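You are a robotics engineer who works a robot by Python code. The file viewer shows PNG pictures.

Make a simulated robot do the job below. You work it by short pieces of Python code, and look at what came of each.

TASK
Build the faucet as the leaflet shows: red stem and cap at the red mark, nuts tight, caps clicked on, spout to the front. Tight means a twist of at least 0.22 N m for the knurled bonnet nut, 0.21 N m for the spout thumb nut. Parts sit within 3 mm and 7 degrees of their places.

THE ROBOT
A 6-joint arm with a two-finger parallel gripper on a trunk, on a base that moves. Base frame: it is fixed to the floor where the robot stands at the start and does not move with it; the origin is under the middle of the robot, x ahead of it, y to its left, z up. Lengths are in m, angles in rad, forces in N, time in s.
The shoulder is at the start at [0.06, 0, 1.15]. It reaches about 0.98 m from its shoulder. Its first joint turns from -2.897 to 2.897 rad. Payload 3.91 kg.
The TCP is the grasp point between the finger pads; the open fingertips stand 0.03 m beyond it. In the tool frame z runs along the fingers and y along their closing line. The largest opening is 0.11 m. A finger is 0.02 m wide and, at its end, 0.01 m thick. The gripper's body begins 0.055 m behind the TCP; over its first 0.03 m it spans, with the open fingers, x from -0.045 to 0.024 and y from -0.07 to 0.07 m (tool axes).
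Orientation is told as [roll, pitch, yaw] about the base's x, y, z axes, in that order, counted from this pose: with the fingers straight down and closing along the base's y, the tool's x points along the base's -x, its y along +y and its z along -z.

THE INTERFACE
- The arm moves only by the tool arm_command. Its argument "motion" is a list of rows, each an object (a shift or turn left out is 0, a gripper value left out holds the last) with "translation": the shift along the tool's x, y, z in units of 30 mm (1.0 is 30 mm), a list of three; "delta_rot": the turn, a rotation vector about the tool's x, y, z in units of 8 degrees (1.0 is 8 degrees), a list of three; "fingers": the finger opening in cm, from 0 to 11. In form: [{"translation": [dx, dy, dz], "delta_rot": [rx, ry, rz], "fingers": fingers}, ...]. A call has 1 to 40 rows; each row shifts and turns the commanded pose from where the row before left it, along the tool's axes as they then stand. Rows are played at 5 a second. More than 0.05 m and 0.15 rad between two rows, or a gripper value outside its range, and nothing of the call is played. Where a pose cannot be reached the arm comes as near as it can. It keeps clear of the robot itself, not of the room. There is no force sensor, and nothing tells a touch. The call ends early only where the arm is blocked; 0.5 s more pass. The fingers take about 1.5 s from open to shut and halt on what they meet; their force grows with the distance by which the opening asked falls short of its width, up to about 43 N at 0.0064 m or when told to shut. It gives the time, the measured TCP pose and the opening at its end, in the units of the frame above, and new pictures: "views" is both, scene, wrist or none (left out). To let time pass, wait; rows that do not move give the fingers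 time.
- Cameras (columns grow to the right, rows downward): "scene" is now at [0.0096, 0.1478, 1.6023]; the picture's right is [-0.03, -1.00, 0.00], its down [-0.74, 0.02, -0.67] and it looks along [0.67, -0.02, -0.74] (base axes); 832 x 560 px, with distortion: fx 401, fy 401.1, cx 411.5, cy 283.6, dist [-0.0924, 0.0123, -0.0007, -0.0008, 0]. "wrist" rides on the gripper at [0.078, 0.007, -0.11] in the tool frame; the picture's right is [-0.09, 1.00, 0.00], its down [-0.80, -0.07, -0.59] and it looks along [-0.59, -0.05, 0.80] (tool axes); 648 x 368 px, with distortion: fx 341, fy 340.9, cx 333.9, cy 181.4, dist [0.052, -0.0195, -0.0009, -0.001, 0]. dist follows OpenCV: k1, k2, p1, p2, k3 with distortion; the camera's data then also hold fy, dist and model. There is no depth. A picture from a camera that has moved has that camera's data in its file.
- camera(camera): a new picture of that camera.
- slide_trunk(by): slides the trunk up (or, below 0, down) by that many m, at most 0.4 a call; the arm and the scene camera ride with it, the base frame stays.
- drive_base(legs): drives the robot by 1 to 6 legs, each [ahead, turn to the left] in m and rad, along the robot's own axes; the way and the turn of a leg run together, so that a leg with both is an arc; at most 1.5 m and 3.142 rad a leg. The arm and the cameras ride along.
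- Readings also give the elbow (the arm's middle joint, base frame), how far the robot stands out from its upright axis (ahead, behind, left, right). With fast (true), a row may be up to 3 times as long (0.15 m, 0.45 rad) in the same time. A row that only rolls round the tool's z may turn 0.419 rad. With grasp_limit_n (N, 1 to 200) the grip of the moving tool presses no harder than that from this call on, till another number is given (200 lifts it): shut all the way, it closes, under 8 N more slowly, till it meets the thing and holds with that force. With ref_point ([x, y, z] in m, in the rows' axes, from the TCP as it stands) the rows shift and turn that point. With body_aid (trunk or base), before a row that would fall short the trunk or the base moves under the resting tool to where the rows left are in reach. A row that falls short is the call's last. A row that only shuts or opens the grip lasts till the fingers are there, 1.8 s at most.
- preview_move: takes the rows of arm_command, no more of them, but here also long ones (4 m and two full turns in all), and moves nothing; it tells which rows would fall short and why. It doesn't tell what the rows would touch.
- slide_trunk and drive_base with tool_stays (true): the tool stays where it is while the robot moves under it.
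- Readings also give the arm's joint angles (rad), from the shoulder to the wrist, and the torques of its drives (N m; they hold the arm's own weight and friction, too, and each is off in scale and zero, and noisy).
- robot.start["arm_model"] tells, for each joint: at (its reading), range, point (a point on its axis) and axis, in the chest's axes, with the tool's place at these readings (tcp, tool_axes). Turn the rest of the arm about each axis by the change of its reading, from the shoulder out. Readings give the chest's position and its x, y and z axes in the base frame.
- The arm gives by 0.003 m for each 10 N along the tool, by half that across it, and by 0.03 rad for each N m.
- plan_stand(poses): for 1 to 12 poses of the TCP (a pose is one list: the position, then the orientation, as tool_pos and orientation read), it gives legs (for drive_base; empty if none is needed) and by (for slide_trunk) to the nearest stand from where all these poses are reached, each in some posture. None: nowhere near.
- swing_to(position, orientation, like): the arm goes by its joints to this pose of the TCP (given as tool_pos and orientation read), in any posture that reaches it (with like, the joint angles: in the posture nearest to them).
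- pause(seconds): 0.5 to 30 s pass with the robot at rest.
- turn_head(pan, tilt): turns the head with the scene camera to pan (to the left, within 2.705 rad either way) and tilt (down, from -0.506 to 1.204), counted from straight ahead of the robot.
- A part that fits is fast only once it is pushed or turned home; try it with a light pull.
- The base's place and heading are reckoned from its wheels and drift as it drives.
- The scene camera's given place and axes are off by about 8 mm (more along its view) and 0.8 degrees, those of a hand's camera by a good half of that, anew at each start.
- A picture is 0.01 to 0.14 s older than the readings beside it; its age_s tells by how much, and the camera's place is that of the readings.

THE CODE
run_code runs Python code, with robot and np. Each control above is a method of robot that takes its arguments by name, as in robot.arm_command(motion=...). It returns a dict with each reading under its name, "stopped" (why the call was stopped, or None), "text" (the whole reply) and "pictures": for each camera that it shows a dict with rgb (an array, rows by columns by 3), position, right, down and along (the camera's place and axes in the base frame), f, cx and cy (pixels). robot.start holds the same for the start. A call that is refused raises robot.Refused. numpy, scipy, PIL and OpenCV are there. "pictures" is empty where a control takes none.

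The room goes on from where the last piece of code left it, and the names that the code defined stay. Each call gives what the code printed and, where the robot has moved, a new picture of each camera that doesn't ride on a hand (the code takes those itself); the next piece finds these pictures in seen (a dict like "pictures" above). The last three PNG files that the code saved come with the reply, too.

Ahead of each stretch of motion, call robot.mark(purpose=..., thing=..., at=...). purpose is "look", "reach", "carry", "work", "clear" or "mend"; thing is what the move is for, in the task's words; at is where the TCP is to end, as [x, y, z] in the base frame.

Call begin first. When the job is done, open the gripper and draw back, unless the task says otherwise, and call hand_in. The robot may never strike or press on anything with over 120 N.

Request:
begin()

```text
The code runs in /workdir/runs/start0.
clock: 0.0
tool_pos: [0.4269, -0.0478, 1.2491]
orientation: [-0.001, 0.0, 0.001]
gripper_width: 0.1098
joint angles: [0.129, -0.068, 0.0, 2.005, 0.0, 1.204, -0.129]
joint torques: [0.21, -8.26, 0.56, -9.46, 0.17, -0.32, 0.16]
elbow: [0.0708, 0.0, 1.551]
trunk travel left (down, up): [-0.575, 0.035]
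robot x, y, heading: [0.0009, -0.001, -0.0]
stands out: [0.472, 0.26, 0.263, 0.263]
chest position: [0.0004, 0.0, 1.1502]
chest axes: [[1.0, 0.0, 0.0], [0.0, 1.0, 0.0], [0.0, 0.0, 1.0]]
head pan, tilt: [-0.026, 0.834]
at 0 s; pictures: scene
```

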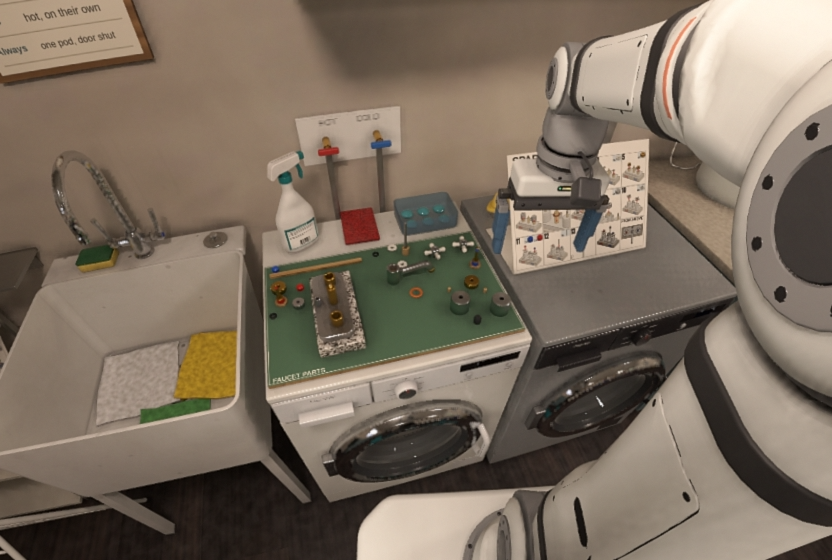

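```python
import numpy as np, cv2, json
from PIL import Image
print({k:(v if k!='pictures' else list(v.keys())) for k,v in robot.start.items()})
p=robot.start['pictures']['scene']
print({k:v for k,v in p.items() if k!='rgb'})
r=robot.camera(camera='wrist')
w=r['pictures']['wrist']
print({k:v for k,v in w.items() if k!='rgb'})
Image.fromarray(w['rgb']).resize((1296,736),Image.LANCZOS).save('w.png')
im=Image.fromarray(p['rgb'])
im.crop((250,190,540,400)).resize((1450,1050),Image.LANCZOS).save('a.png')
im.crop((490,130,670,290)).resize((1080,960),Image.LANCZOS).save('b.png')
```

```text
{'stopped': None, 'text': 'clock: 0.0\ntool_pos: [0.4269, -0.0478, 1.2491]\norientation: [-0.001, 0.0, 0.001]\ngripper_width: 0.1098\njoint angles: [0.129, -0.068, 0.0, 2.005, 0.0, 1.204, -0.129]\njoint torques: [0.21, -8.26, 0.56, -9.46, 0.17, -0.32, 0.16]\nelbow: [0.0708, 0.0, 1.551]\ntrunk travel left (down, up): [-0.575, 0.035]\nrobot x, y, heading: [0.0009, -0.001, -0.0]\nstands out: [0.472, 0.26, 0.263, 0.263]\nchest position: [0.0004, 0.0, 1.1502]\nchest axes: [[1.0, 0.0, 0.0], [0.0, 1.0, 0.0], [0.0, 0.0, 1.0]]\nhead pan, tilt: [-0.026, 0.834]', 'clock': 0.0, 'tool_pos': [0.4269, -0.0478, 1.2491], 'orientation': [-0.001, 0.0, 0.001], 'gripper_width': 0.1098, 'joint angles': [0.129, -0.068, 0.0, 2.005, 0.0, 1.204, -0.129], 'joint torques': [0.21, -8.26, 0.56, -9.46, 0.17, -0.32, 0.16], 'elbow': [0.0708, 0.0, 1.551], 'trunk travel left (down, up)': [-0.575, 0.035], 'robot x, y, heading': [0.0009, -0.001, -0.0], 'stands out': [0.472, 0.26, 0.263, 0.263], 'chest position': [0.0004, 0.0, 1.1502], 'chest axes': [[1.0, 0.0, 0.0], [0.0, 1.0, 0.0], [0.0, 0.0, 1.0]], 'head pan, tilt': [-0.026, 0.834], 'pictures': ['scene', 'wrist'], 'arm_model': {'at': [0.1295, -0.0672, 0.0, 2.00486, -0.00017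, 1.20393, -0.12898], 'range': [[-2.86234, 2.86234], [-1.46608, 2.05949], [0.0, 0.0], [0.03491, 2.56563], [-2.86234, 2.86234], [-2.00713, 2.00713], [-3.00197, 3.00197]], 'point': [[0.06, 0.0, -0.1598], [0.0599, 0.0, 0.0002], [0.0519, 0.001, 0.1199], [0.0707, -0.0014, 0.4018], [0.1937, -0.0174, 0.3946], [0.4266, -0.0478, 0.3044], [0.4266, -0.0478, 0.2344]], 'axis': [[0.0, 0.0, -1.0], [0.1291, 0.9916, 0.0], [0.0, 0.0, 0.0], [0.1291, 0.9916, 0.0], [0.9257, -0.1205, -0.3586], [0.129, 0.9916, -0.0001], [0.0001, -0.0002, -1.0]], 'slides': [False, False, False, False, False, False, False], 'tcp': [0.4266, -0.0478, 0.0994], 'tool_axes': [[-1.0, 0.0004, -0.0001], [0.0004, 1.0, -0.0002], [0.0001, -0.0002, -1.0]]}}
{'position': array([0.0096, 0.1478, 1.6023]), 'right': array([-0.0258, -0.9997,  0.    ]), 'down': array([-0.7403,  0.0191, -0.672 ]), 'along': array([ 0.6718, -0.0173, -0.7406]), 'f': 401.0, 'cx': 411.5, 'cy': 283.6, 'fy': 401.1, 'dist': array([-0.0924,  0.0123, -0.0007, -0.0008,  0.    ]), 'model': 'radial', 'age_s': 0.052}
{'position': array([ 0.3487, -0.0389,  1.3588]), 'right': array([ 8.91e-02,  9.96e-01, -4.00e-04]), 'down': array([ 0.8003, -0.0713,  0.5954]), 'along': array([ 0.5931, -0.0534, -0.8034]), 'f': 341.0, 'cx': 333.9, 'cy': 181.4, 'fy': 340.9, 'dist': array([ 0.052 , -0.0195, -0.0009, -0.001 ,  0.    ]), 'model': 'radial', 'age_s': 0.038}
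at 0 s; pictures: w.png, a.png, b.png
```

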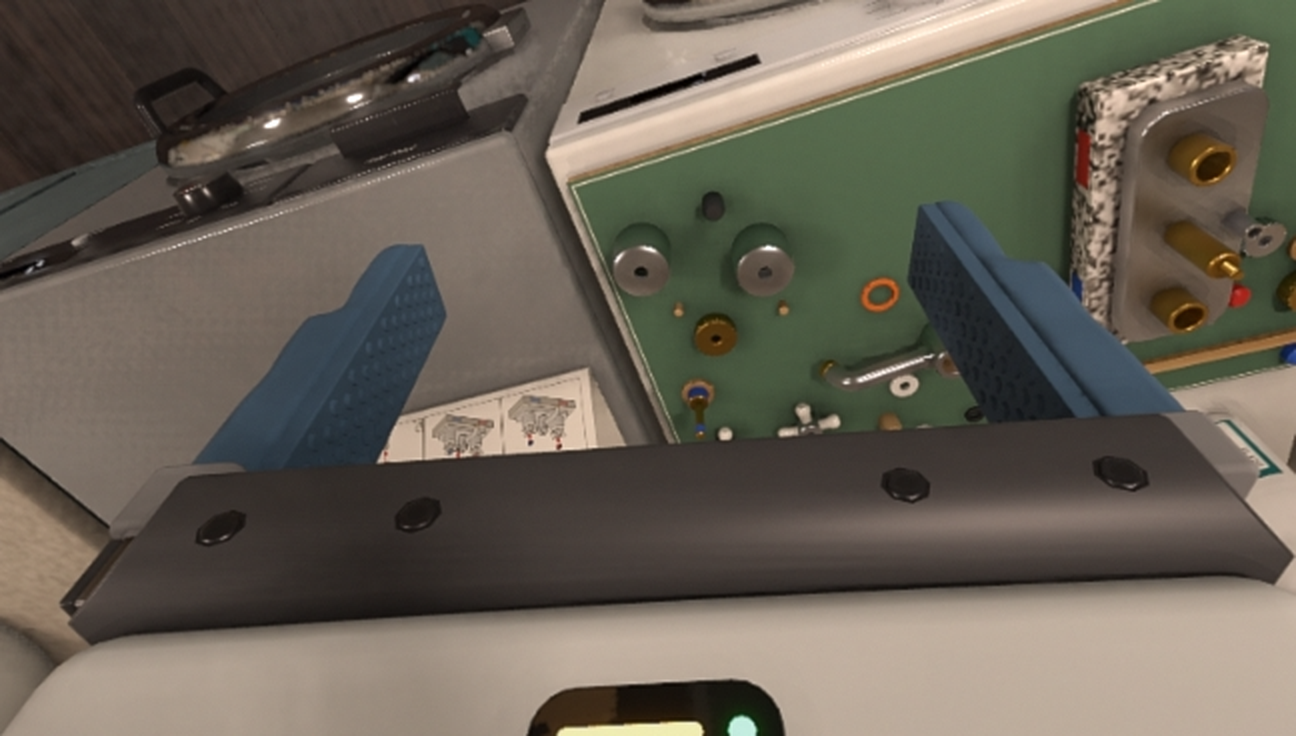

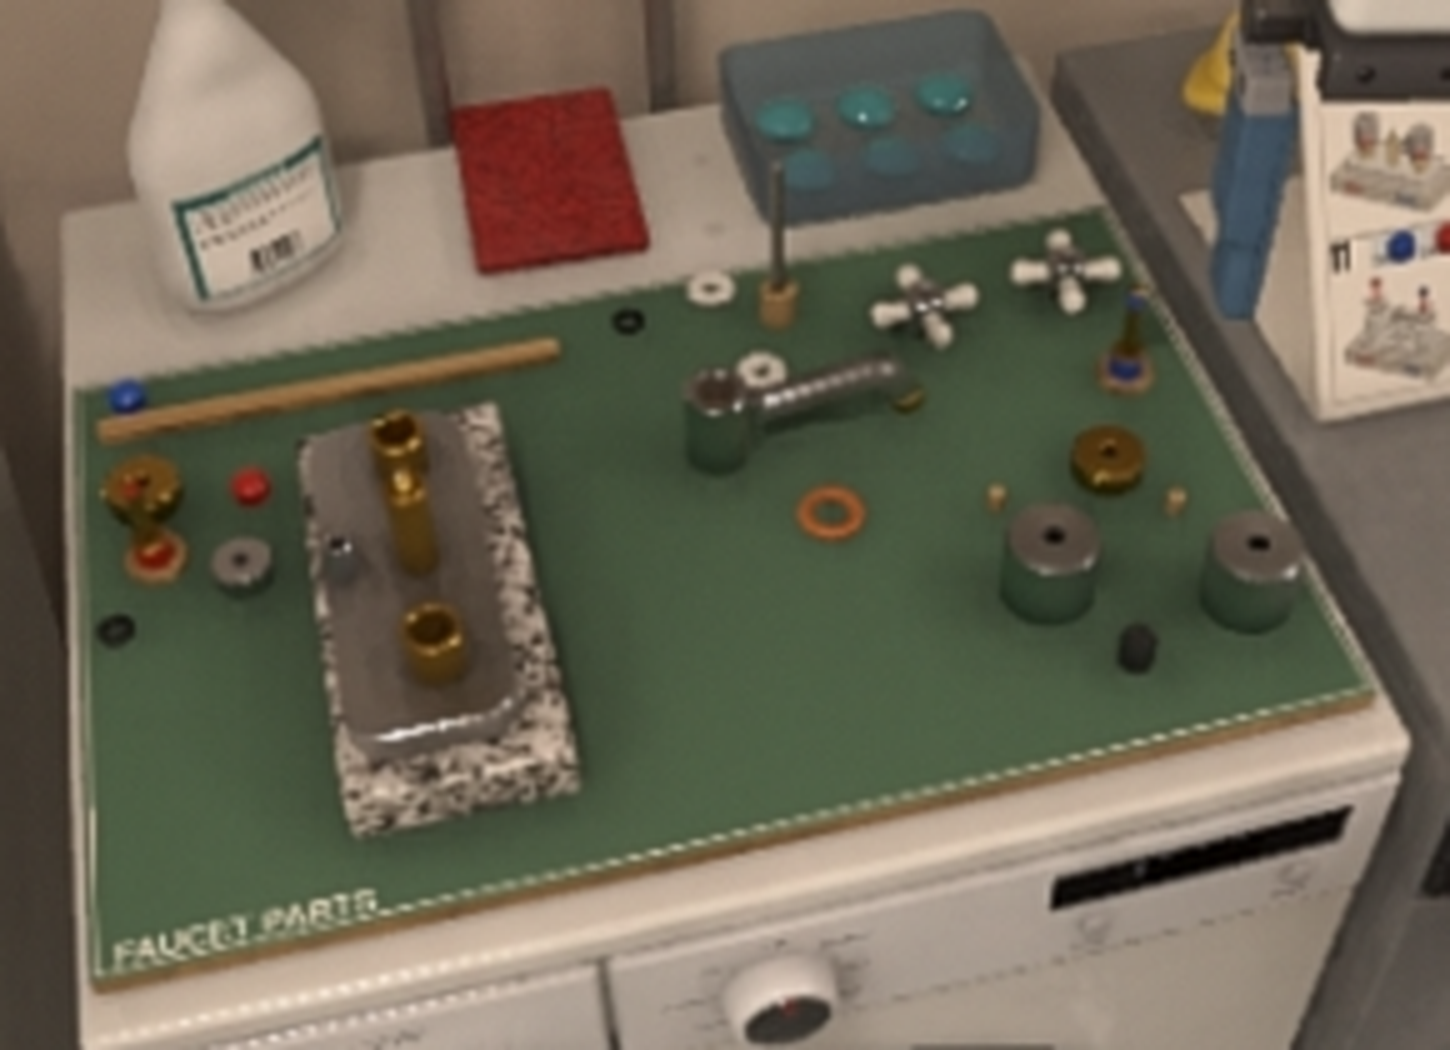

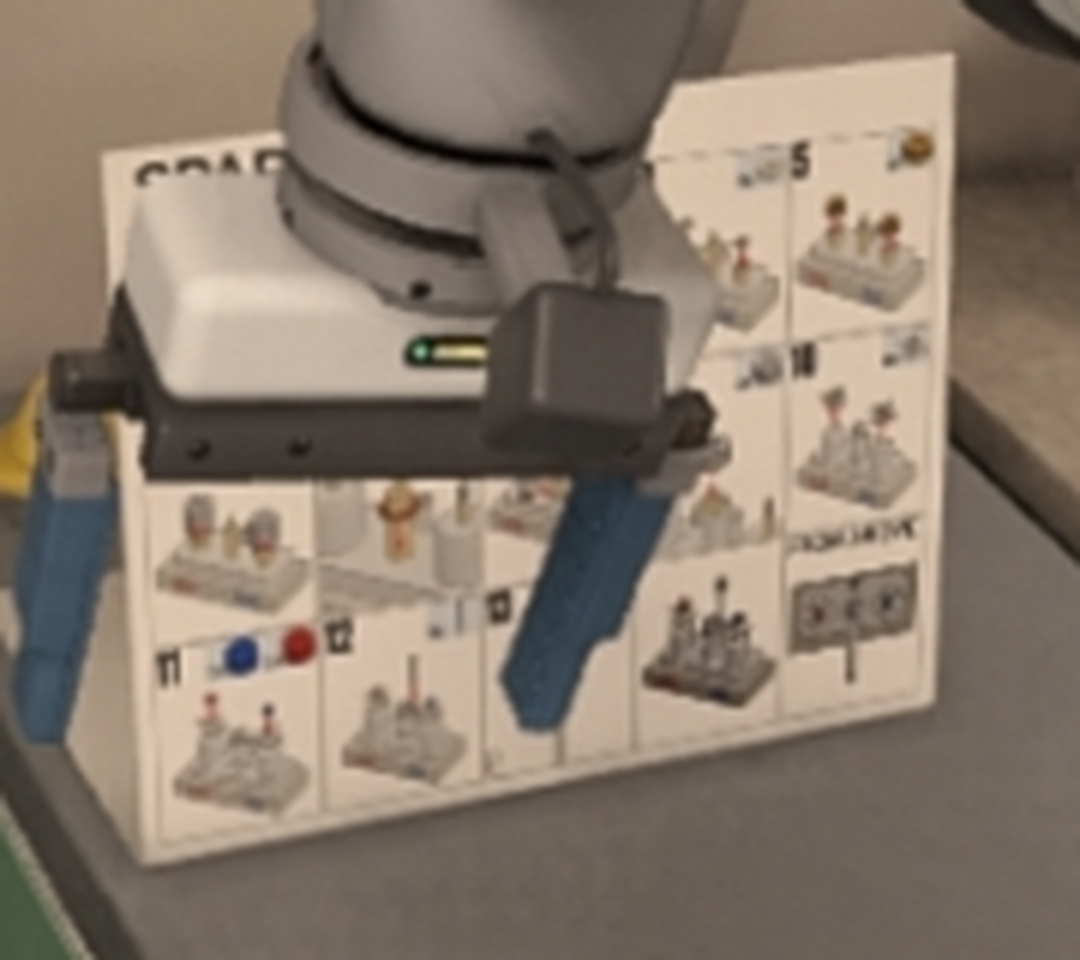

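```python
from scipy.spatial.transform import Rotation as Rot
from scipy.optimize import least_squares
np.set_printoptions(precision=4,suppress=True,linewidth=160)
D0=np.diag([-1.,1,-1])
def R_of(rpy): return Rot.from_euler('xyz',rpy).as_matrix()@D0
def rpy_of(R): return Rot.from_matrix(R@D0).as_euler('xyz')
def Kof(c): return np.array([[c['f'],0,c['cx']],[0,c.get('fy',c['f']),c['cy']],[0,0,1.]])
def Rc(c):
    M=np.array([c['right'],c['down'],c['along']]).T
    u,s,vt=np.linalg.svd(M); return u@vt
def ray(c,uv):
    n=cv2.undistortPointsIter(np.array([[uv]],float),Kof(c),np.array(c['dist'],float),None,None,(3,50,1e-9))[0,0]
    d=Rc(c)@np.array([n[0],n[1],1]); return d/np.linalg.norm(d)
def proj(c,P):
    P=np.atleast_2d(np.array(P,float)); q=(P-c['position'])@Rc(c)
    uv,_=cv2.projectPoints(q,np.zeros(3),np.zeros(3),Kof(c),np.array(c['dist'],float)); return uv[:,0]
def onz(c,uv,z):
    d=ray(c,uv); return c['position']+d*(z-c['position'][2])/d[2]
def tri(obs):
    A=np.zeros((3,3));b=np.zeros(3)
    for c,uv in obs:
        d=ray(c,uv);M=np.eye(3)-np.outer(d,d);A+=M;b+=M@c['position']
    P=np.linalg.solve(A,b)
    return P,[np.round(proj(c,P)[0]-uv,1) for c,uv in obs]
S0=robot.start['pictures']['scene'];W0=w
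a=lambda x,y:(250+(x+.5)/5-.5,190+(y+.5)/5-.5)
b=lambda x,y:((x+.5)/2-.5,(y+.5)/2-.5)
for n,s,ww in [('oring',a(831,513),b(880,295)),('matcorner',a(1372,692),b(573,183)),('cov1',a(1053,537),b(765,271)),('cov2',a(1259,543),b(641,271)),('nut',a(1108,452),b(716,338)),('wash',a(762,370),b(904,385)),('body1',a(433,626),b(1215,163)),('body2',a(397,430),b(1187,315)),('thumb',a(241,559),b(1264,237))]:
    print(n,tri([(S0,s),(W0,ww)]))
bb=lambda x,y:(490+(x+.5)/6-.5,130+(y+.5)/6-.5)
print(tri([(S0,bb(145,865)),(W0,b(589,369))]))
for q in [(145,865),(935,705)]: print(onz(S0,bb(*q),0.86))
print(robot.start['arm_model'])
```

```text
oring (array([0.6772, 0.1199, 0.8341]), [array([-0.1, -0.1]), array([-0.1, -0.2])])
matcorner (array([ 0.5464, -0.1294,  0.8483]), [array([0.7, 0.3]), array([1.1, 0.5])])
cov1 (array([0.6224, 0.0152, 0.8746]), [array([0.3, 0.4]), array([0.5, 0.6])])
cov2 (array([ 0.6116, -0.0825,  0.879 ]), [array([0.8, 0.6]), array([1.2, 0.8])])
nut (array([ 0.7085, -0.0261,  0.8394]), [array([0.4, 0.5]), array([0.5, 0.6])])
wash (array([0.785 , 0.1539, 0.8303]), [array([-0.1, -0.2]), array([-0.2, -0.3])])
body1 (array([0.5436, 0.2969, 0.9194]), [array([-0.2, -0.4]), array([-0.4, -0.6])])
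body2 (array([0.6674, 0.3273, 0.9121]), [array([-0.1, -0.3]), array([-0.2, -0.5])])
thumb (array([0.6406, 0.4106, 0.8509]), [array([-0.1, -0.3]), array([-0.3, -0.5])])
(array([ 0.756 , -0.1541,  0.8095]), [array([0.6, 0.5]), array([0.9, 0.7])])
[ 0.7103 -0.1335  0.86  ]
[ 0.8048 -0.5347  0.86  ]
{'at': [0.1295, -0.0672, 0.0, 2.00486, -0.00017, 1.20393, -0.12898], 'range': [[-2.86234, 2.86234], [-1.46608, 2.05949], [0.0, 0.0], [0.03491, 2.56563], [-2.86234, 2.86234], [-2.00713, 2.00713], [-3.00197, 3.00197]], 'point': [[0.06, 0.0, -0.1598], [0.0599, 0.0, 0.0002], [0.0519, 0.001, 0.1199], [0.0707, -0.0014, 0.4018], [0.1937, -0.0174, 0.3946], [0.4266, -0.0478, 0.3044], [0.4266, -0.0478, 0.2344]], 'axis': [[0.0, 0.0, -1.0], [0.1291, 0.9916, 0.0], [0.0, 0.0, 0.0], [0.1291, 0.9916, 0.0], [0.9257, -0.1205, -0.3586], [0.129, 0.9916, -0.0001], [0.0001, -0.0002, -1.0]], 'slides': [False, False, False, False, False, False, False], 'tcp': [0.4266, -0.0478, 0.0994], 'tool_axes': [[-1.0, 0.0004, -0.0001], [0.0004, 1.0, -0.0002], [0.0001, -0.0002, -1.0]]}
at 0 s; pictures: none, as the robot has not moved
```

```python
import time
pts={'c1':(95,985),'c2':(1372,692),'c3':(1105,208),'c4':(75,390),'bluecap':(127,400),'redcap':(251,490),'seatA':(627,320),'seatB':(116,630),'whA':(710,288),'whB':(762,370),'rod':(778,320),'hA':(925,320),'hB':(1067,285),'bstem':(1126,375),'rstem':(155,560),'nutA':(1108,470),'nutB':(143,500),'spout':(718,450),'oring':(831,513),'cov1':(1048,595),'cov2':(1247,600),'knob':(1137,658),'thumb':(241,575),'slab1':(355,840),'slab2':(578,795)}
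P0={k:onz(S0,a(*v),0.845) for k,v in pts.items()}
for k,v in P0.items(): print(k,v)
print('floor',onz(S0,(330,501),0),onz(S0,(486,462),0))
print('washer top front',onz(S0,(270,402),0.83),onz(S0,(531,338),0.83))
poses=[list(P0[k][:2])+[0.87,0,0,0.2] for k in ['bluecap','seatA','whA','rod','hA','hB','bstem','cov2','seatB']]+[[0.55,0.3,1.1,0,0,0.2],[0.82,0.15,1.0,0,0,0.2]]
print(robot.plan_stand(poses=[[float(x) for x in p] for p in poses])['text'])
```

```text
c1 [0.4125 0.4372 0.845 ]
c2 [ 0.5497 -0.1291  0.845 ]
c3 [ 0.8975 -0.0469  0.845 ]
c4 [0.7644 0.5219 0.845 ]
bluecap [0.7561 0.4919 0.845 ]
redcap [0.6901 0.4145 0.845 ]
seatA [0.81   0.2272 0.845 ]
seatB [0.6013 0.4659 0.845 ]
whA [0.8346 0.1819 0.845 ]
whB [0.7693 0.1536 0.845 ]
rod [0.8078 0.1445 0.845 ]
hA [0.8058 0.064  0.845 ]
hB [ 0.8322 -0.0172  0.845 ]
bstem [ 0.7607 -0.0408  0.845 ]
rstem [0.6447 0.4552 0.845 ]
nutA [ 0.6926 -0.0225  0.845 ]
nutB [0.6846 0.469  0.845 ]
spout [0.7117 0.1768 0.845 ]
oring [0.6672 0.1201 0.845 ]
cov1 [0.612  0.0169 0.845 ]
cov2 [ 0.6061 -0.0795  0.845 ]
knob [ 0.5729 -0.0213  0.845 ]
thumb [0.6342 0.4105 0.845 ]
slab1 [0.482  0.3355 0.845 ]
slab2 [0.5035 0.2383 0.845 ]
floor [0.3862 0.439  0.    ] [ 0.5146 -0.1567  0.    ]
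washer top front [0.3847 0.4329 0.83  ] [ 0.5312 -0.1452  0.83  ]
legs: [[0.15, 0.0], [0.0, 0.262]]
by: 0.0
at 0 s; pictures: scene
```

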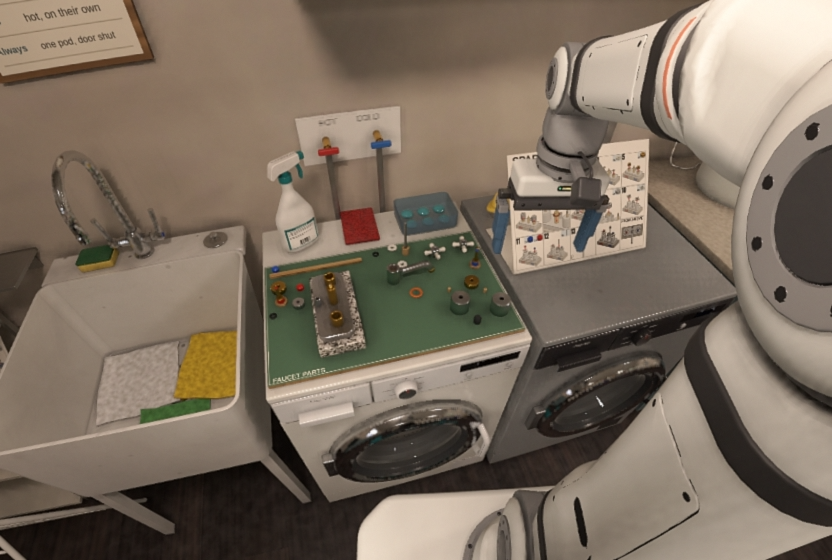

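```python
robot.mark(purpose='reach',thing='faucet parts on the mat',at=[0.545,0.067,1.249])
r=robot.drive_base(legs=[[0.12,0.236]])
print(r['text'])
S1=r['pictures']['scene']
W1=robot.camera(camera='wrist')['pictures']['wrist']
Image.fromarray(W1['rgb']).resize((1296,736),Image.LANCZOS).save('w.png')
```

```text
clock: 1.7
tool_pos: [0.5488, 0.0591, 1.2487]
orientation: [-0.001, 0.001, 0.233]
gripper_width: 0.1098
joint angles: [0.131, -0.066, 0.0, 2.005, 0.0, 1.204, -0.129]
joint torques: [-0.02, -8.53, 0.77, -9.69, 0.19, -0.17, 0.21]
elbow: [0.19, 0.0236, 1.5504]
trunk travel left (down, up): [-0.575, 0.035]
robot x, y, heading: [0.1148, 0.0097, 0.236]
stands out: [0.473, 0.26, 0.263, 0.263]
chest position: [0.1215, 0.0078, 1.1504]
chest axes: [[0.9727, 0.2322, -0.0009], [-0.2322, 0.9727, 0.0], [0.0009, 0.0002, 1.0]]
head pan, tilt: [-0.026, 0.834]
at 2 s; pictures: scene, w.png
```

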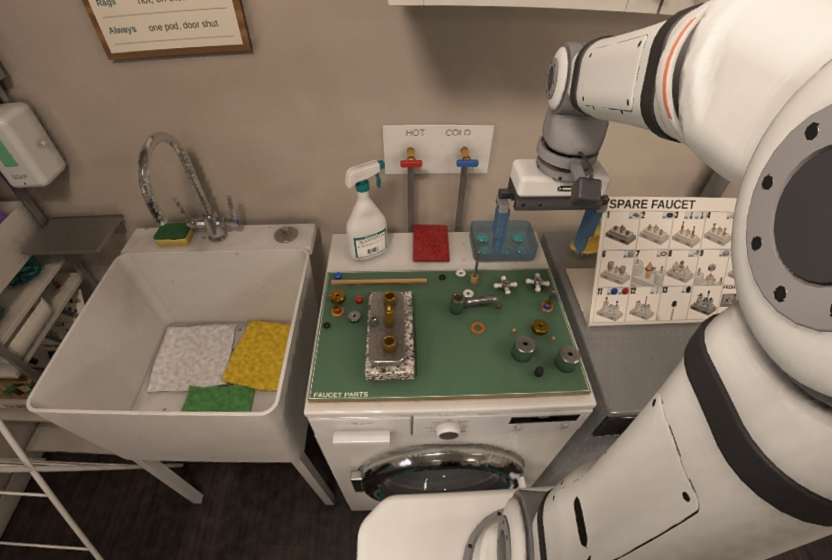

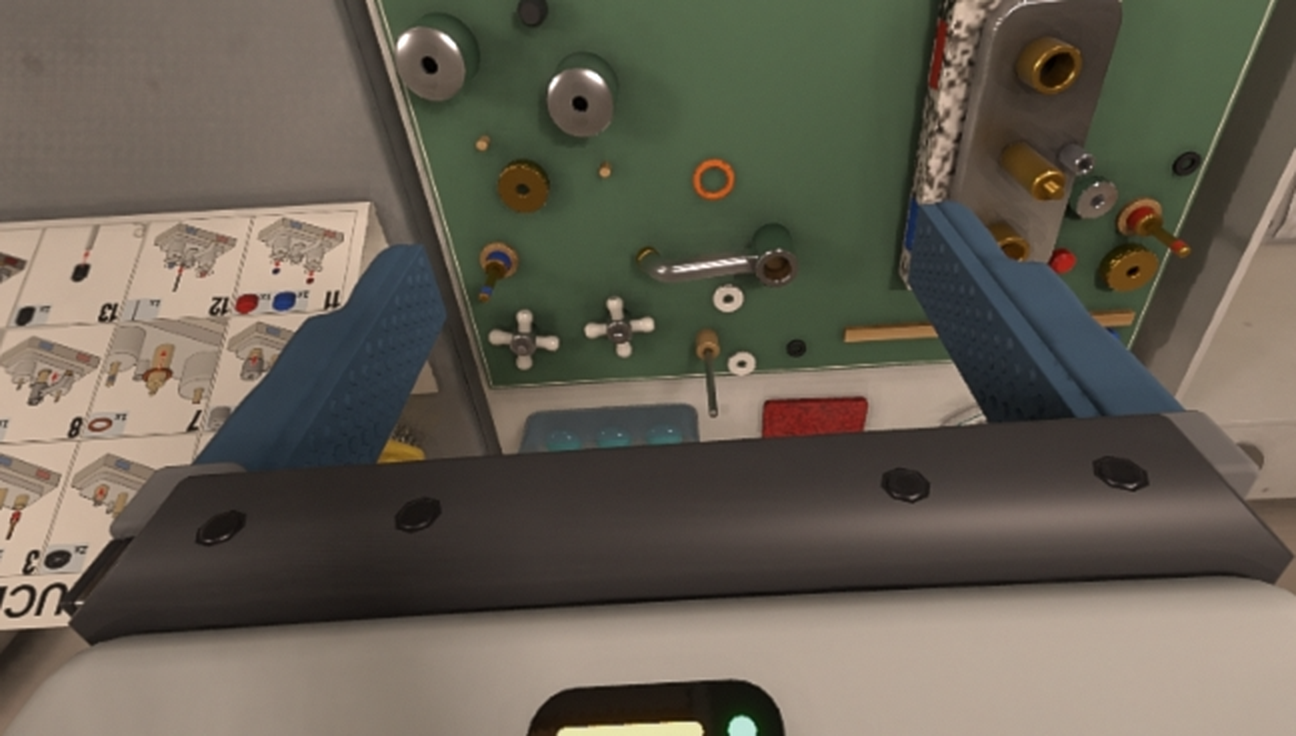

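```python
def crop(c,box,s,name,rot=False):
    im=Image.fromarray(c['rgb'] if isinstance(c,dict) else c).crop(box).resize((int((box[2]-box[0])*s),int((box[3]-box[1])*s)),Image.BICUBIC)
    if rot: im=im.rotate(180)
    im.save(name)
crop(S1,(300,250,600,410),5,'a.png')
crop(S1,(580,190,745,335),7,'b.png')
crop(W1,(0,90,220,330),5,'c.png',True)
print(tri([(S1,(589,325)),(W1,b(371,203))]))
print(tri([(S1,(589,325)),(W1,b(371,203)),(S0,bb(145,865)),(W0,b(589,369))]))
print(tri([(S1,(608,198)),(S0,bb(103,152))]))
```

```text
(array([ 0.7184, -0.1444,  0.8548]), [array([ 1.5, -0.1]), array([2.4, 0. ])])
(array([ 0.7223, -0.1445,  0.8494]), [array([ 0.6, -0.1]), array([3.8, 1. ]), array([ 2.4, -0.6]), array([ 1.2, -1.1])])
(array([ 0.7417, -0.0687,  1.1835]), [array([-2.,  1.]), array([ 1.5, -1.1])])
at 2 s; pictures: a.png, b.png, c.png
```

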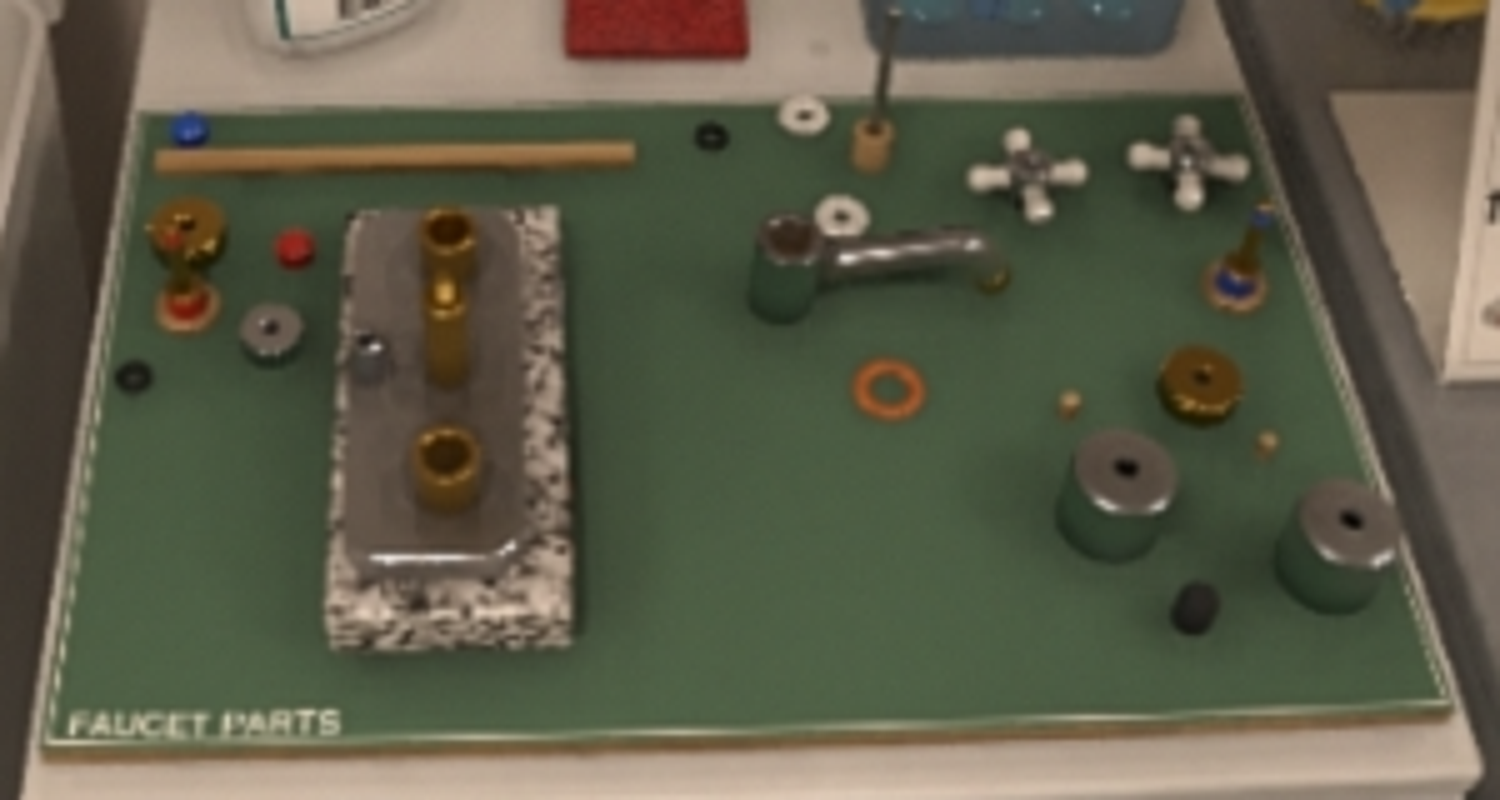

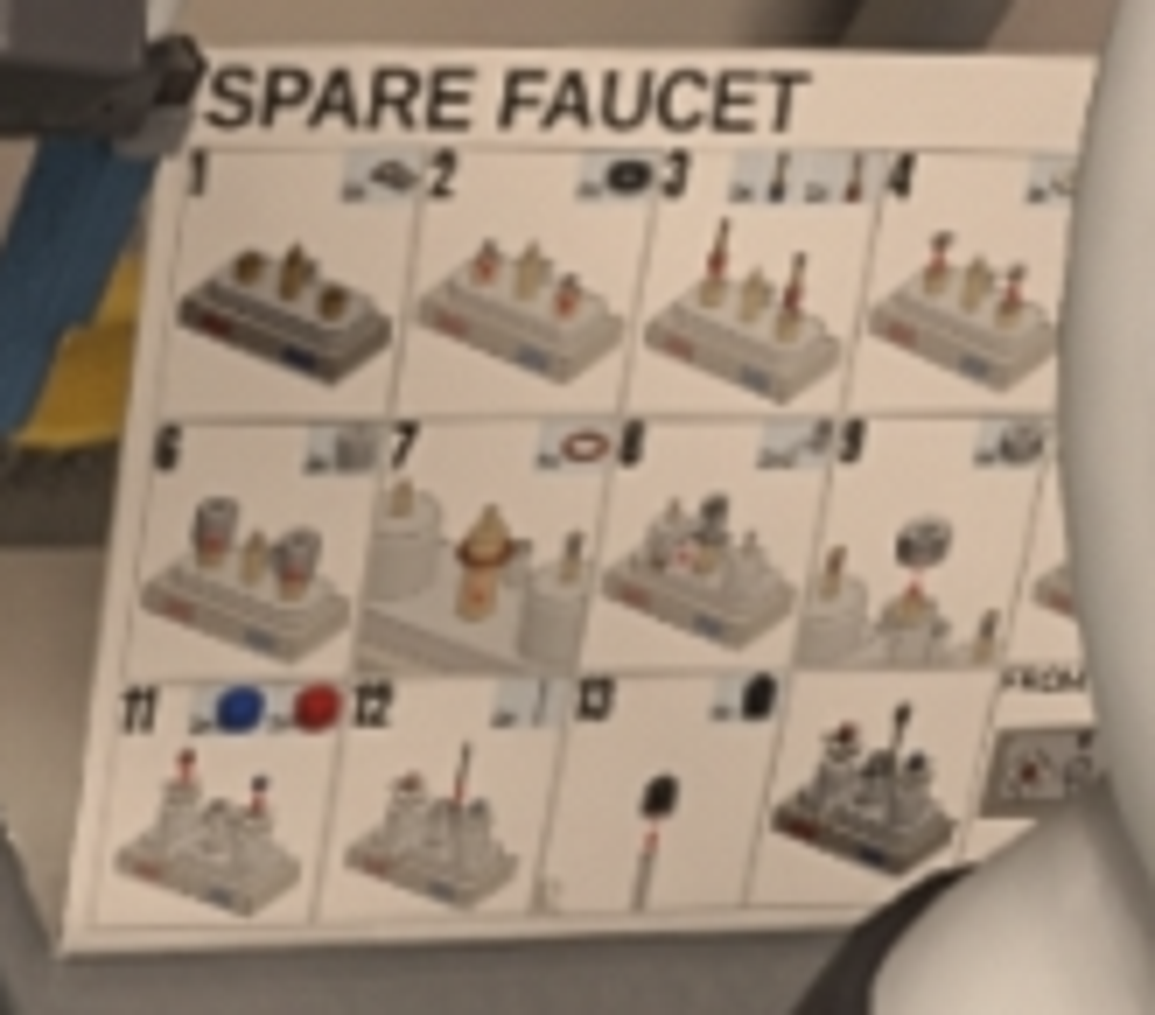

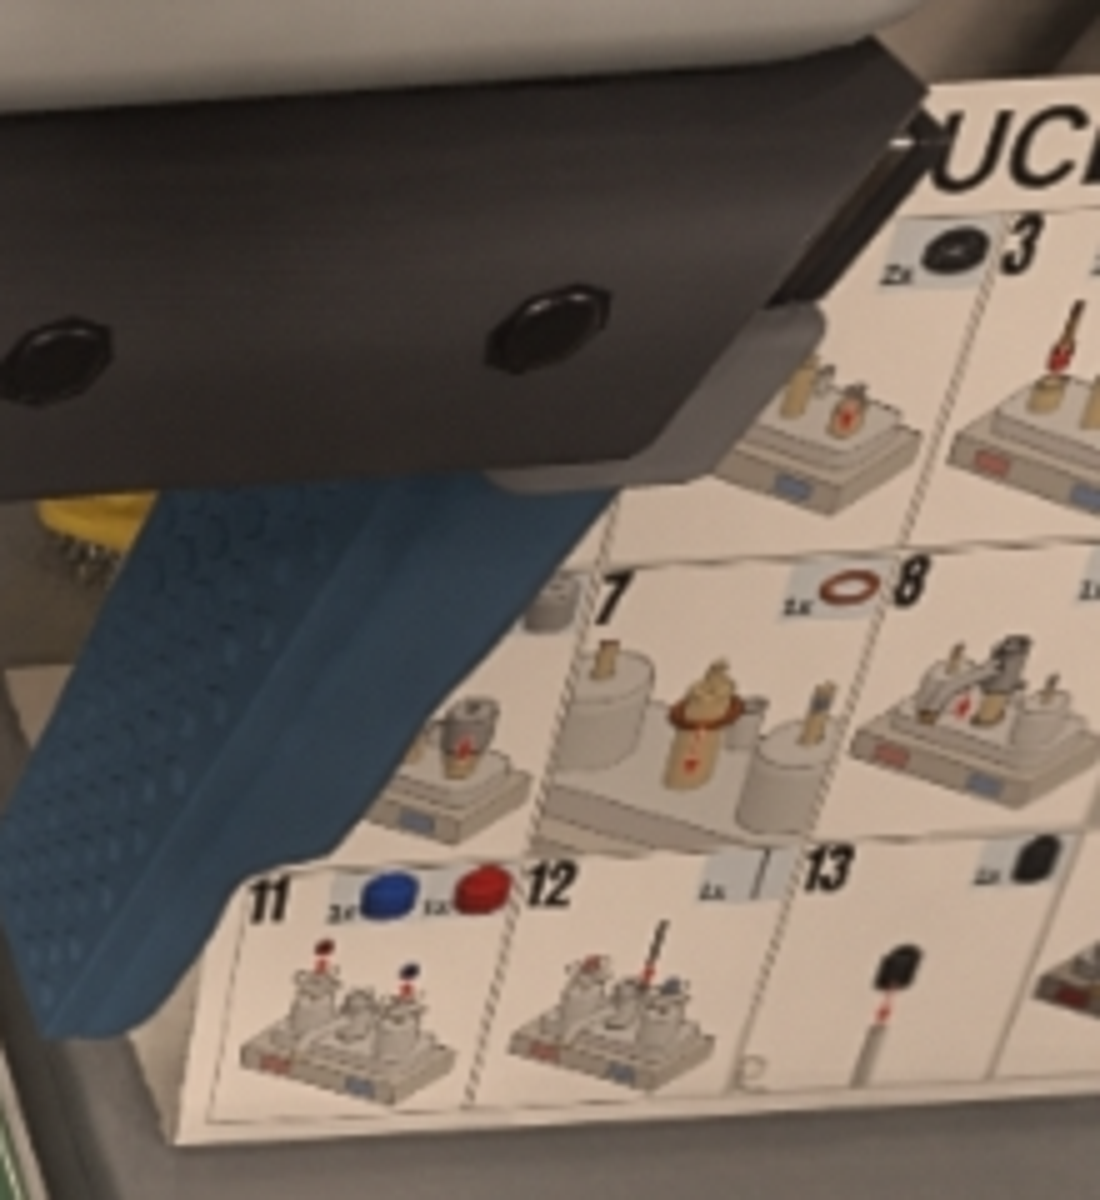

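```python
a1=lambda x,y:(300+(x+.5)/5-.5,250+(y+.5)/5-.5)
PSI=0.236
Ln=np.array([np.cos(PSI),np.sin(PSI),0]);Lt=np.array([-np.sin(PSI),np.cos(PSI),0])
def L(u,v,z): return u*Ln+v*Lt+np.array([0,0,z])
def loc(P): P=np.asarray(P); return np.array([P@Ln,P@Lt,P[2]])
for n,s,ww in [('oring',(888,389),(714,179)),('seatA',(711,136),(796,348)),('seatB',(134,377),(1186,163)),('whA',(804,115),(741,363)),('whB',(841,217),(728,298)),('rodtop',(895,12),(713,412)),('rodbase',(875,128),(709,349)),('cov1',(1127,467),(580,103)),('cov2',(1352,519),(430,64)),('nutA',(1202,376),(522,189)),('nutB',(185,224),(1133,271)),('bodyR',(448,452),(1056,68)),('post',(446,288),(1052,187)),('guide',(368,342),(1082,163)),('thumb',(271,327),(1096,201)),('rstem',(172,237),(1182,249)),('bstem',(1264,210),(485,296)),('spout',(791,236),(777,267)),('hA',(1028,168),(619,333)),('redcap',(294,245),(1063,261))]:
    P,e=tri([(S1,a1(*s)),(W1,b(*ww))]); print(n,loc(P),e)

CAMS=[]   # all wrist pictures with the tool pose
class St: pass
st=St()
def upd(r):
    st.r=r; st.p=np.array(r['tool_pos']); st.R=R_of(r['orientation']); st.w=r['gripper_width']; st.q=np.array(r['joint angles']); st.tq=np.array(r['joint torques'])
upd(r); st.cp=st.p.copy(); st.cR=st.R.copy()
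def keep(r,tag):
    c=dict(r['pictures']['wrist']); c['tp']=np.array(r['tool_pos']); c['tR']=R_of(r['orientation']); c['w']=r['gripper_width']; c['tag']=tag
    CAMS.append(c); return c
rr=robot.camera(camera='wrist'); print(rr.keys())
c=keep(rr,'afterdrive')
print(c['tR'].T@(c['position']-c['tp']), c['tR'].T@Rc(c))
print(rr['tool_pos'],rr['orientation'])
```

```text
oring [ 0.6745 -0.044   0.8418] [array([0.8, 0.6]), array([1.2, 0.9])]
seatA [0.8551 0.0251 0.8243] [array([0.3, 0.5]), array([0.4, 0.6])]
seatB [0.6962 0.3122 0.8386] [array([-0.2, -0.3]), array([-0.3, -0.5])]
whA [ 0.8711 -0.027   0.8214] [array([0.4, 0.7]), array([0.6, 0.9])]
whB [ 0.7912 -0.0369  0.8296] [array([0.6, 0.7]), array([0.9, 0.9])]
rodtop [ 0.8415 -0.0589  0.9256] [array([0.3, 0.5]), array([0.4, 0.7])]
rodbase [ 0.8293 -0.0569  0.8538] [array([0.7, 0.9]), array([1.1, 1.2])]
cov1 [ 0.5952 -0.1305  0.8917] [array([1.2, 0.5]), array([2. , 0.9])]
cov2 [ 0.5621 -0.2183  0.8986] [array([1.5, 0.1]), array([2.5, 0.5])]
nutA [ 0.6605 -0.187   0.8651] [array([1.8, 0.5]), array([2.8, 0.9])]
nutB [0.7819 0.2947 0.8491] [array([-0.1, -0.3]), array([-0.2, -0.4])]
bodyR [0.5946 0.1589 0.9184] [array([0.1, 0.2]), array([0.3, 0.3])]
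post [0.6569 0.1591 0.9477] [array([0.1, 0.2]), array([0.2, 0.3])]
guide [0.659  0.1947 0.9096] [array([0., 0.]), array([0. , 0.1])]
thumb [0.7158 0.2474 0.8496] [array([-0.1, -0.2]), array([-0.2, -0.3])]
rstem [0.7366 0.2906 0.8948] [array([-0.4, -0.9]), array([-0.8, -1.4])]
bstem [ 0.7284 -0.2245  0.902 ] [array([1.9, 0.4]), array([2.9, 0.7])]
spout [ 0.7334 -0.0004  0.8841] [array([0.6, 0.7]), array([0.9, 1. ])]
hA [ 0.8162 -0.138   0.8357] [array([1. , 0.8]), array([1.4, 1. ])]
redcap [0.7715 0.2402 0.8426] [array([0., 0.]), array([0., 0.])]
dict_keys(['stopped', 'text', 'taken', 'pictures'])
Traceback (most recent call last):
  File "code6", line 20, in <module>
    c=keep(rr,'afterdrive')
  File "code6", line 17, in keep
    c=dict(r['pictures']['wrist']); c['tp']=np.array(r['tool_pos']); c['tR']=R_of(r['orientation']); c['w']=r['gripper_width']; c['tag']=tag
                                                     ~^^^^^^^^^^^^
KeyError: 'tool_pos'
at 2 s; pictures: none, as the robot has not moved
```

```python
def keep(pic,tag):
    c=dict(pic); c['tp']=st.p.copy(); c['tR']=st.R.copy(); c['w']=st.w; c['tag']=tag; c['q']=st.q.copy()
    CAMS.append(c); return c
c=keep(W1,'afterdrive')
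print(c['tR'].T@(c['position']-c['tp']), c['tR'].T@Rc(c))
def Ry(dyaw,pitch=0,roll=0):
    "tool orientation: yaw relative to the washer's axes"
    return Rot.from_euler('z',PSI+dyaw).as_matrix()@Rot.from_euler('xy',[roll,pitch]).as_matrix()@D0
def plan(wps,v=0.2,wv=0.65,acc=0.5,blend=0.03,p0=None,R0=None):
    P=[st.cp if p0 is None else p0]+[np.array(x[0],float) for x in wps]
    Rs=[st.cR if R0 is None else R0]
    for x in wps: Rs.append(Rs[-1] if x[1] is None else x[1])
    # dense samples along the polyline, measure = time at full speed
    pts=[];rots=[];T=[0.]
    for i in range(len(P)-1):
        rv=Rot.from_matrix(Rs[i].T@Rs[i+1]).as_rotvec()
        T.append(T[-1]+max(np.linalg.norm(P[i+1]-P[i])/v,np.linalg.norm(rv)/wv,1e-4))
    T=np.array(T)
    def at(t):
        i=min(max(np.searchsorted(T,t,side='right')-1,0),len(P)-2); f=np.clip((t-T[i])/(T[i+1]-T[i]),0,1)
        rv=Rot.from_matrix(Rs[i].T@Rs[i+1]).as_rotvec()
        return P[i]+(P[i+1]-P[i])*f, Rs[i]@Rot.from_rotvec(rv*f).as_matrix()
    def atb(t):
        p,R=at(t)
        for i in range(1,len(P)-1):
            h=min(blend/v,(T[i]-T[i-1])*0.5,(T[i+1]-T[i])*0.5)
            if h>0 and abs(t-T[i])<h:
                s=(t-T[i]+h)/(2*h); A=at(T[i]-h)[0];B=at(T[i]+h)[0]
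                p=(1-s)**2*A+2*s*(1-s)*P[i]+s*s*B
        return p,R
    tot=T[-1]; ta=min(acc,np.sqrt(tot*acc)); n=max(1,int(np.ceil((tot+ta)/0.2))); Tt=n*0.2
    ta=min(ta,Tt/2); vm=tot/(Tt-ta)
    out=[]
    for k in range(1,n+1):
        t=k*0.2
        s=0.5*vm*t*t/ta if t<ta else (tot-0.5*vm*(Tt-t)**2/ta if t>Tt-ta else vm*(t-ta/2))
        out.append(atb(min(s,tot)))
    out[-1]=(P[-1],Rs[-1])
    return out
def rows_of(poses,p=None,R=None):
    p=st.cp if p is None else p;R=st.cR if R is None else R; rows=[]
    for q,Q in poses:
        rows.append({'translation':[float(x) for x in R.T@(q-p)/0.03],'delta_rot':[float(x) for x in Rot.from_matrix(R.T@Q).as_rotvec()/np.radians(8)]})
        p,R=q,Q
    return rows
def yaw_of(R): 
    e=rpy_of(R); return (e[2]-PSI+np.pi)%(2*np.pi)-np.pi
def report():
    er=Rot.from_matrix(st.R@st.cR.T).as_rotvec()
    print('t=%.1f'%st.r['clock'],'loc',loc(st.p),'yaw %.3f'%yaw_of(st.R),'err mm',np.round(loc(st.p-st.cp)*1000,1),'rot mrad',np.round(loc(er)*1000,1),'w %.4f'%st.w,'stopped',st.r['stopped'],'\n   q',st.q,'tq',st.tq)
def send(rows,last,tag=None,**kw):
    r=robot.arm_command(motion=rows,views='wrist' if tag else 'none',**kw)
    upd(r); st.cp,st.cR=last[0].copy(),last[1].copy(); report()
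    if r['stopped']: print(r['text'])
    if tag: 
        c=keep(robot.camera(camera='wrist')['pictures']['wrist'],tag); print('   cam#',len(CAMS)-1); return c
def go(wps,f=None,frow=0,tag=None,hold=0,v=0.2,wv=0.65,acc=0.5,blend=0.03,**kw):
    ps=plan(wps,v,wv,acc,blend); ps+= [ps[-1]]*hold
    rows=rows_of(ps)
    if f is not None: rows[min(frow,len(rows)-1)]['fingers']=float(f)
    return send(rows,ps[-1],tag,**kw)
def show(c,name='w.png',s=2,box=(0,0,648,260)):
    crop(c,box,s,name)
robot.mark(purpose='reach',thing='black seat washer (left)',at=[float(x) for x in L(0.69,0.31,0.88)])
c=go([(L(0.56,0.07,1.12),Ry(0))],f=8,tag='way1')
show(c)
```

```text
[ 0.0786  0.0076 -0.1096] [[-0.0873 -0.8015 -0.5916]
 [ 0.9962 -0.0704 -0.0516]
 [-0.0003 -0.5939  0.8046]]
t=3.6 loc [0.5576 0.0709 1.1201] yaw -0.003 err mm [-2.4  0.9  0.1] rot mrad [-2.  1. -3.] w 0.0800 stopped None 
   q [-0.244  0.126  0.     2.166 -0.002  0.852  0.244] tq [ -0.25 -11.3    0.69  -8.47   0.29  -0.25   0.2 ]
   cam# 1
at 4 s; pictures: scene, w.png
```

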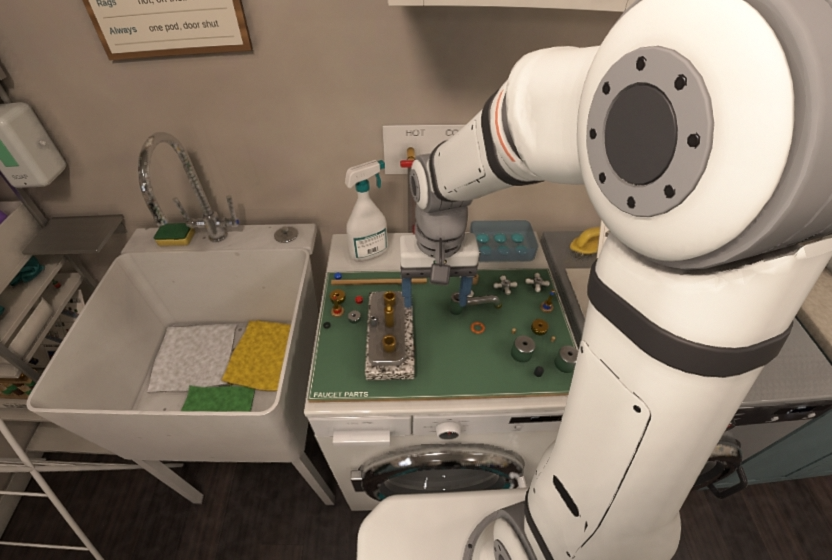

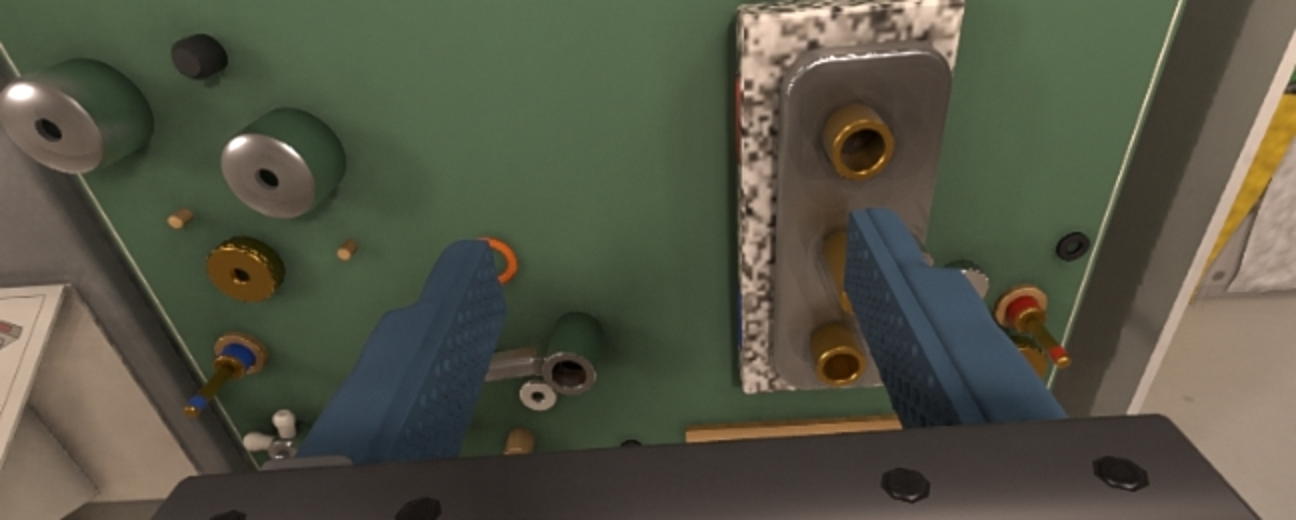

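```python
c=go([(L(0.595,0.195,1.045),Ry(0))],f=5.5,tag='way2')
show(c,'w1.png')
c=go([(L(0.665,0.295,0.985),Ry(0))],f=3.2,tag='way3')
show(c,'w2.png')
```

```text
t=5.4 loc [0.5942 0.1964 1.0472] yaw -0.003 err mm [-0.8  1.4  2.2] rot mrad [-2.  1. -3.] w 0.0550 stopped None 
   q [-0.485  0.41   0.     2.    -0.002  0.735  0.487] tq [  0.54 -16.95   0.7   -7.63   0.29  -0.38   0.11]
   cam# 2
t=7.0 loc [0.6628 0.297  0.9869] yaw -0.003 err mm [-2.2  2.   1.9] rot mrad [-2.  3. -3.] w 0.0318 stopped None 
   q [-0.581  0.717  0.     1.639 -0.002  0.791  0.583] tq [  0.34 -23.24   0.53  -7.57   0.29  -0.38   0.12]
   cam# 3
at 7 s; pictures: scene, w1.png, w2.png
```

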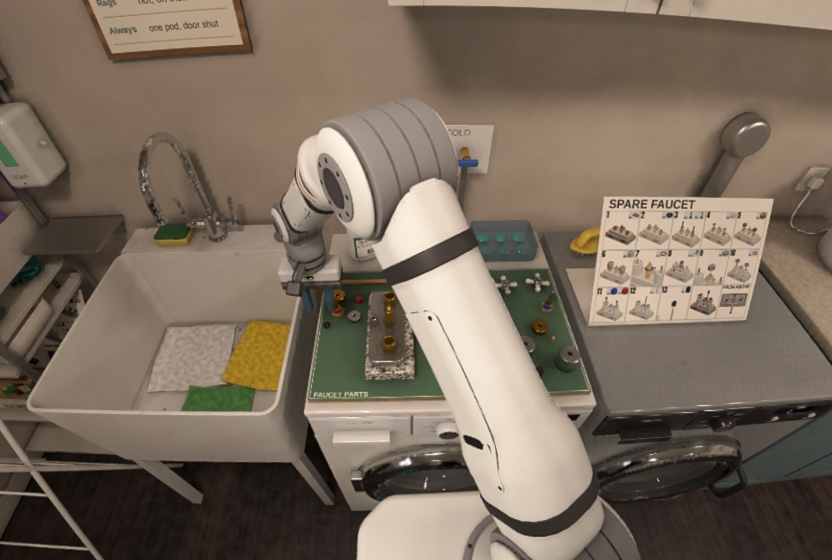

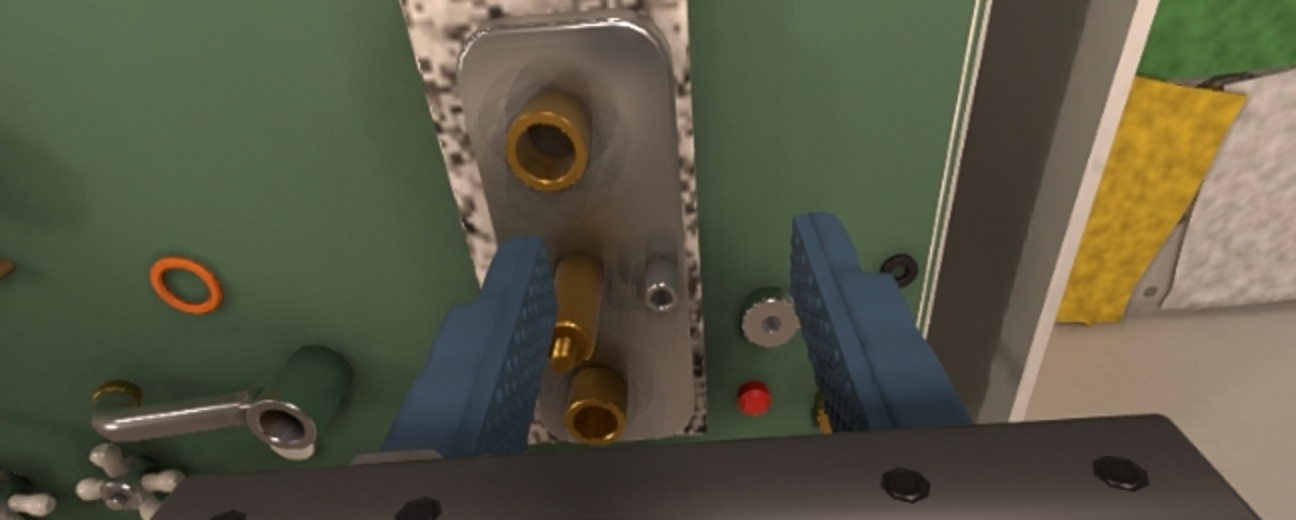

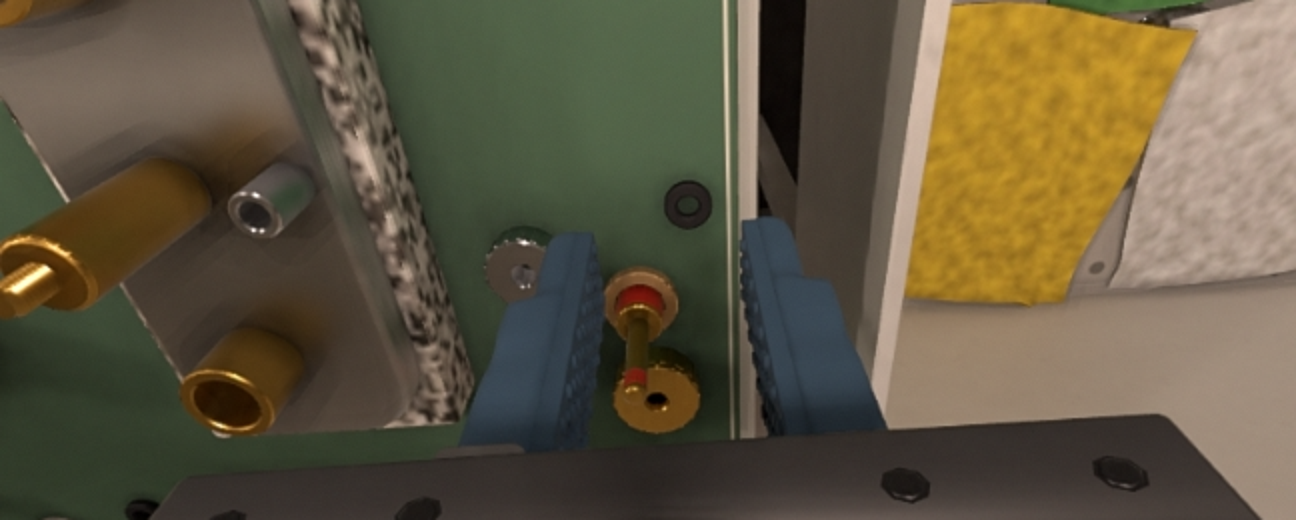

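```python
from PIL import ImageDraw
def zoom(c,box,s,gain=1.0,gamma=1.0,grid=10):
    A=c['rgb'] if isinstance(c,dict) else c
    A=np.clip(255*(gain*A/255.)**gamma,0,255).astype(np.uint8)
    im=Image.fromarray(A).crop(box).resize((int((box[2]-box[0])*s),int((box[3]-box[1])*s)),Image.BICUBIC)
    d=ImageDraw.Draw(im)
    if grid:
        for x in range(-(-box[0]//grid)*grid,box[2],grid):
            X=(x-box[0]+.5)*s; d.line([(X,0),(X,6)],fill=(255,255,0)); d.text((X+2,6),str(x),fill=(255,255,0))
        for y in range(-(-box[1]//grid)*grid,box[3],grid):
            Y=(y-box[1]+.5)*s; d.line([(0,Y),(6,Y)],fill=(255,255,0)); d.text((8,Y-5),str(y),fill=(255,255,0))
    return im
def mosaic(ims,nc,name):
    w=max(i.width for i in ims);h=max(i.height for i in ims);nr=-(-len(ims)//nc)
    M=Image.new('RGB',(w*nc,h*nr))
    for k,i in enumerate(ims): M.paste(i,((k%nc)*w,(k//nc)*h))
    M.save(name)
ims=[]
for c,xl,xr in zip([W0,CAMS[1],CAMS[2],CAMS[3]],[170,210,235,260],[440,405,380,355]):
    ims+= [zoom(c,(xl,95,xl+60,175),6,1.6,0.9),zoom(c,(xr,90,xr+60,170),6,1.6,0.9)]
mosaic(ims,4,'a.png')
for c in CAMS: print(c['tR'].T@(c['position']-c['tp']), Rot.from_matrix(c['tR'].T@Rc(c)).as_rotvec())
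```

```text
[ 0.0786  0.0076 -0.1096] [-0.4816 -0.5252  1.5965]
[ 0.0777  0.0059 -0.1114] [-0.4817 -0.524   1.5968]
[ 0.0769  0.0074 -0.1107] [-0.4817 -0.5246  1.5978]
[ 0.0773  0.0057 -0.11  ] [-0.4821 -0.5262  1.5951]
at 7 s; pictures: a.png
```

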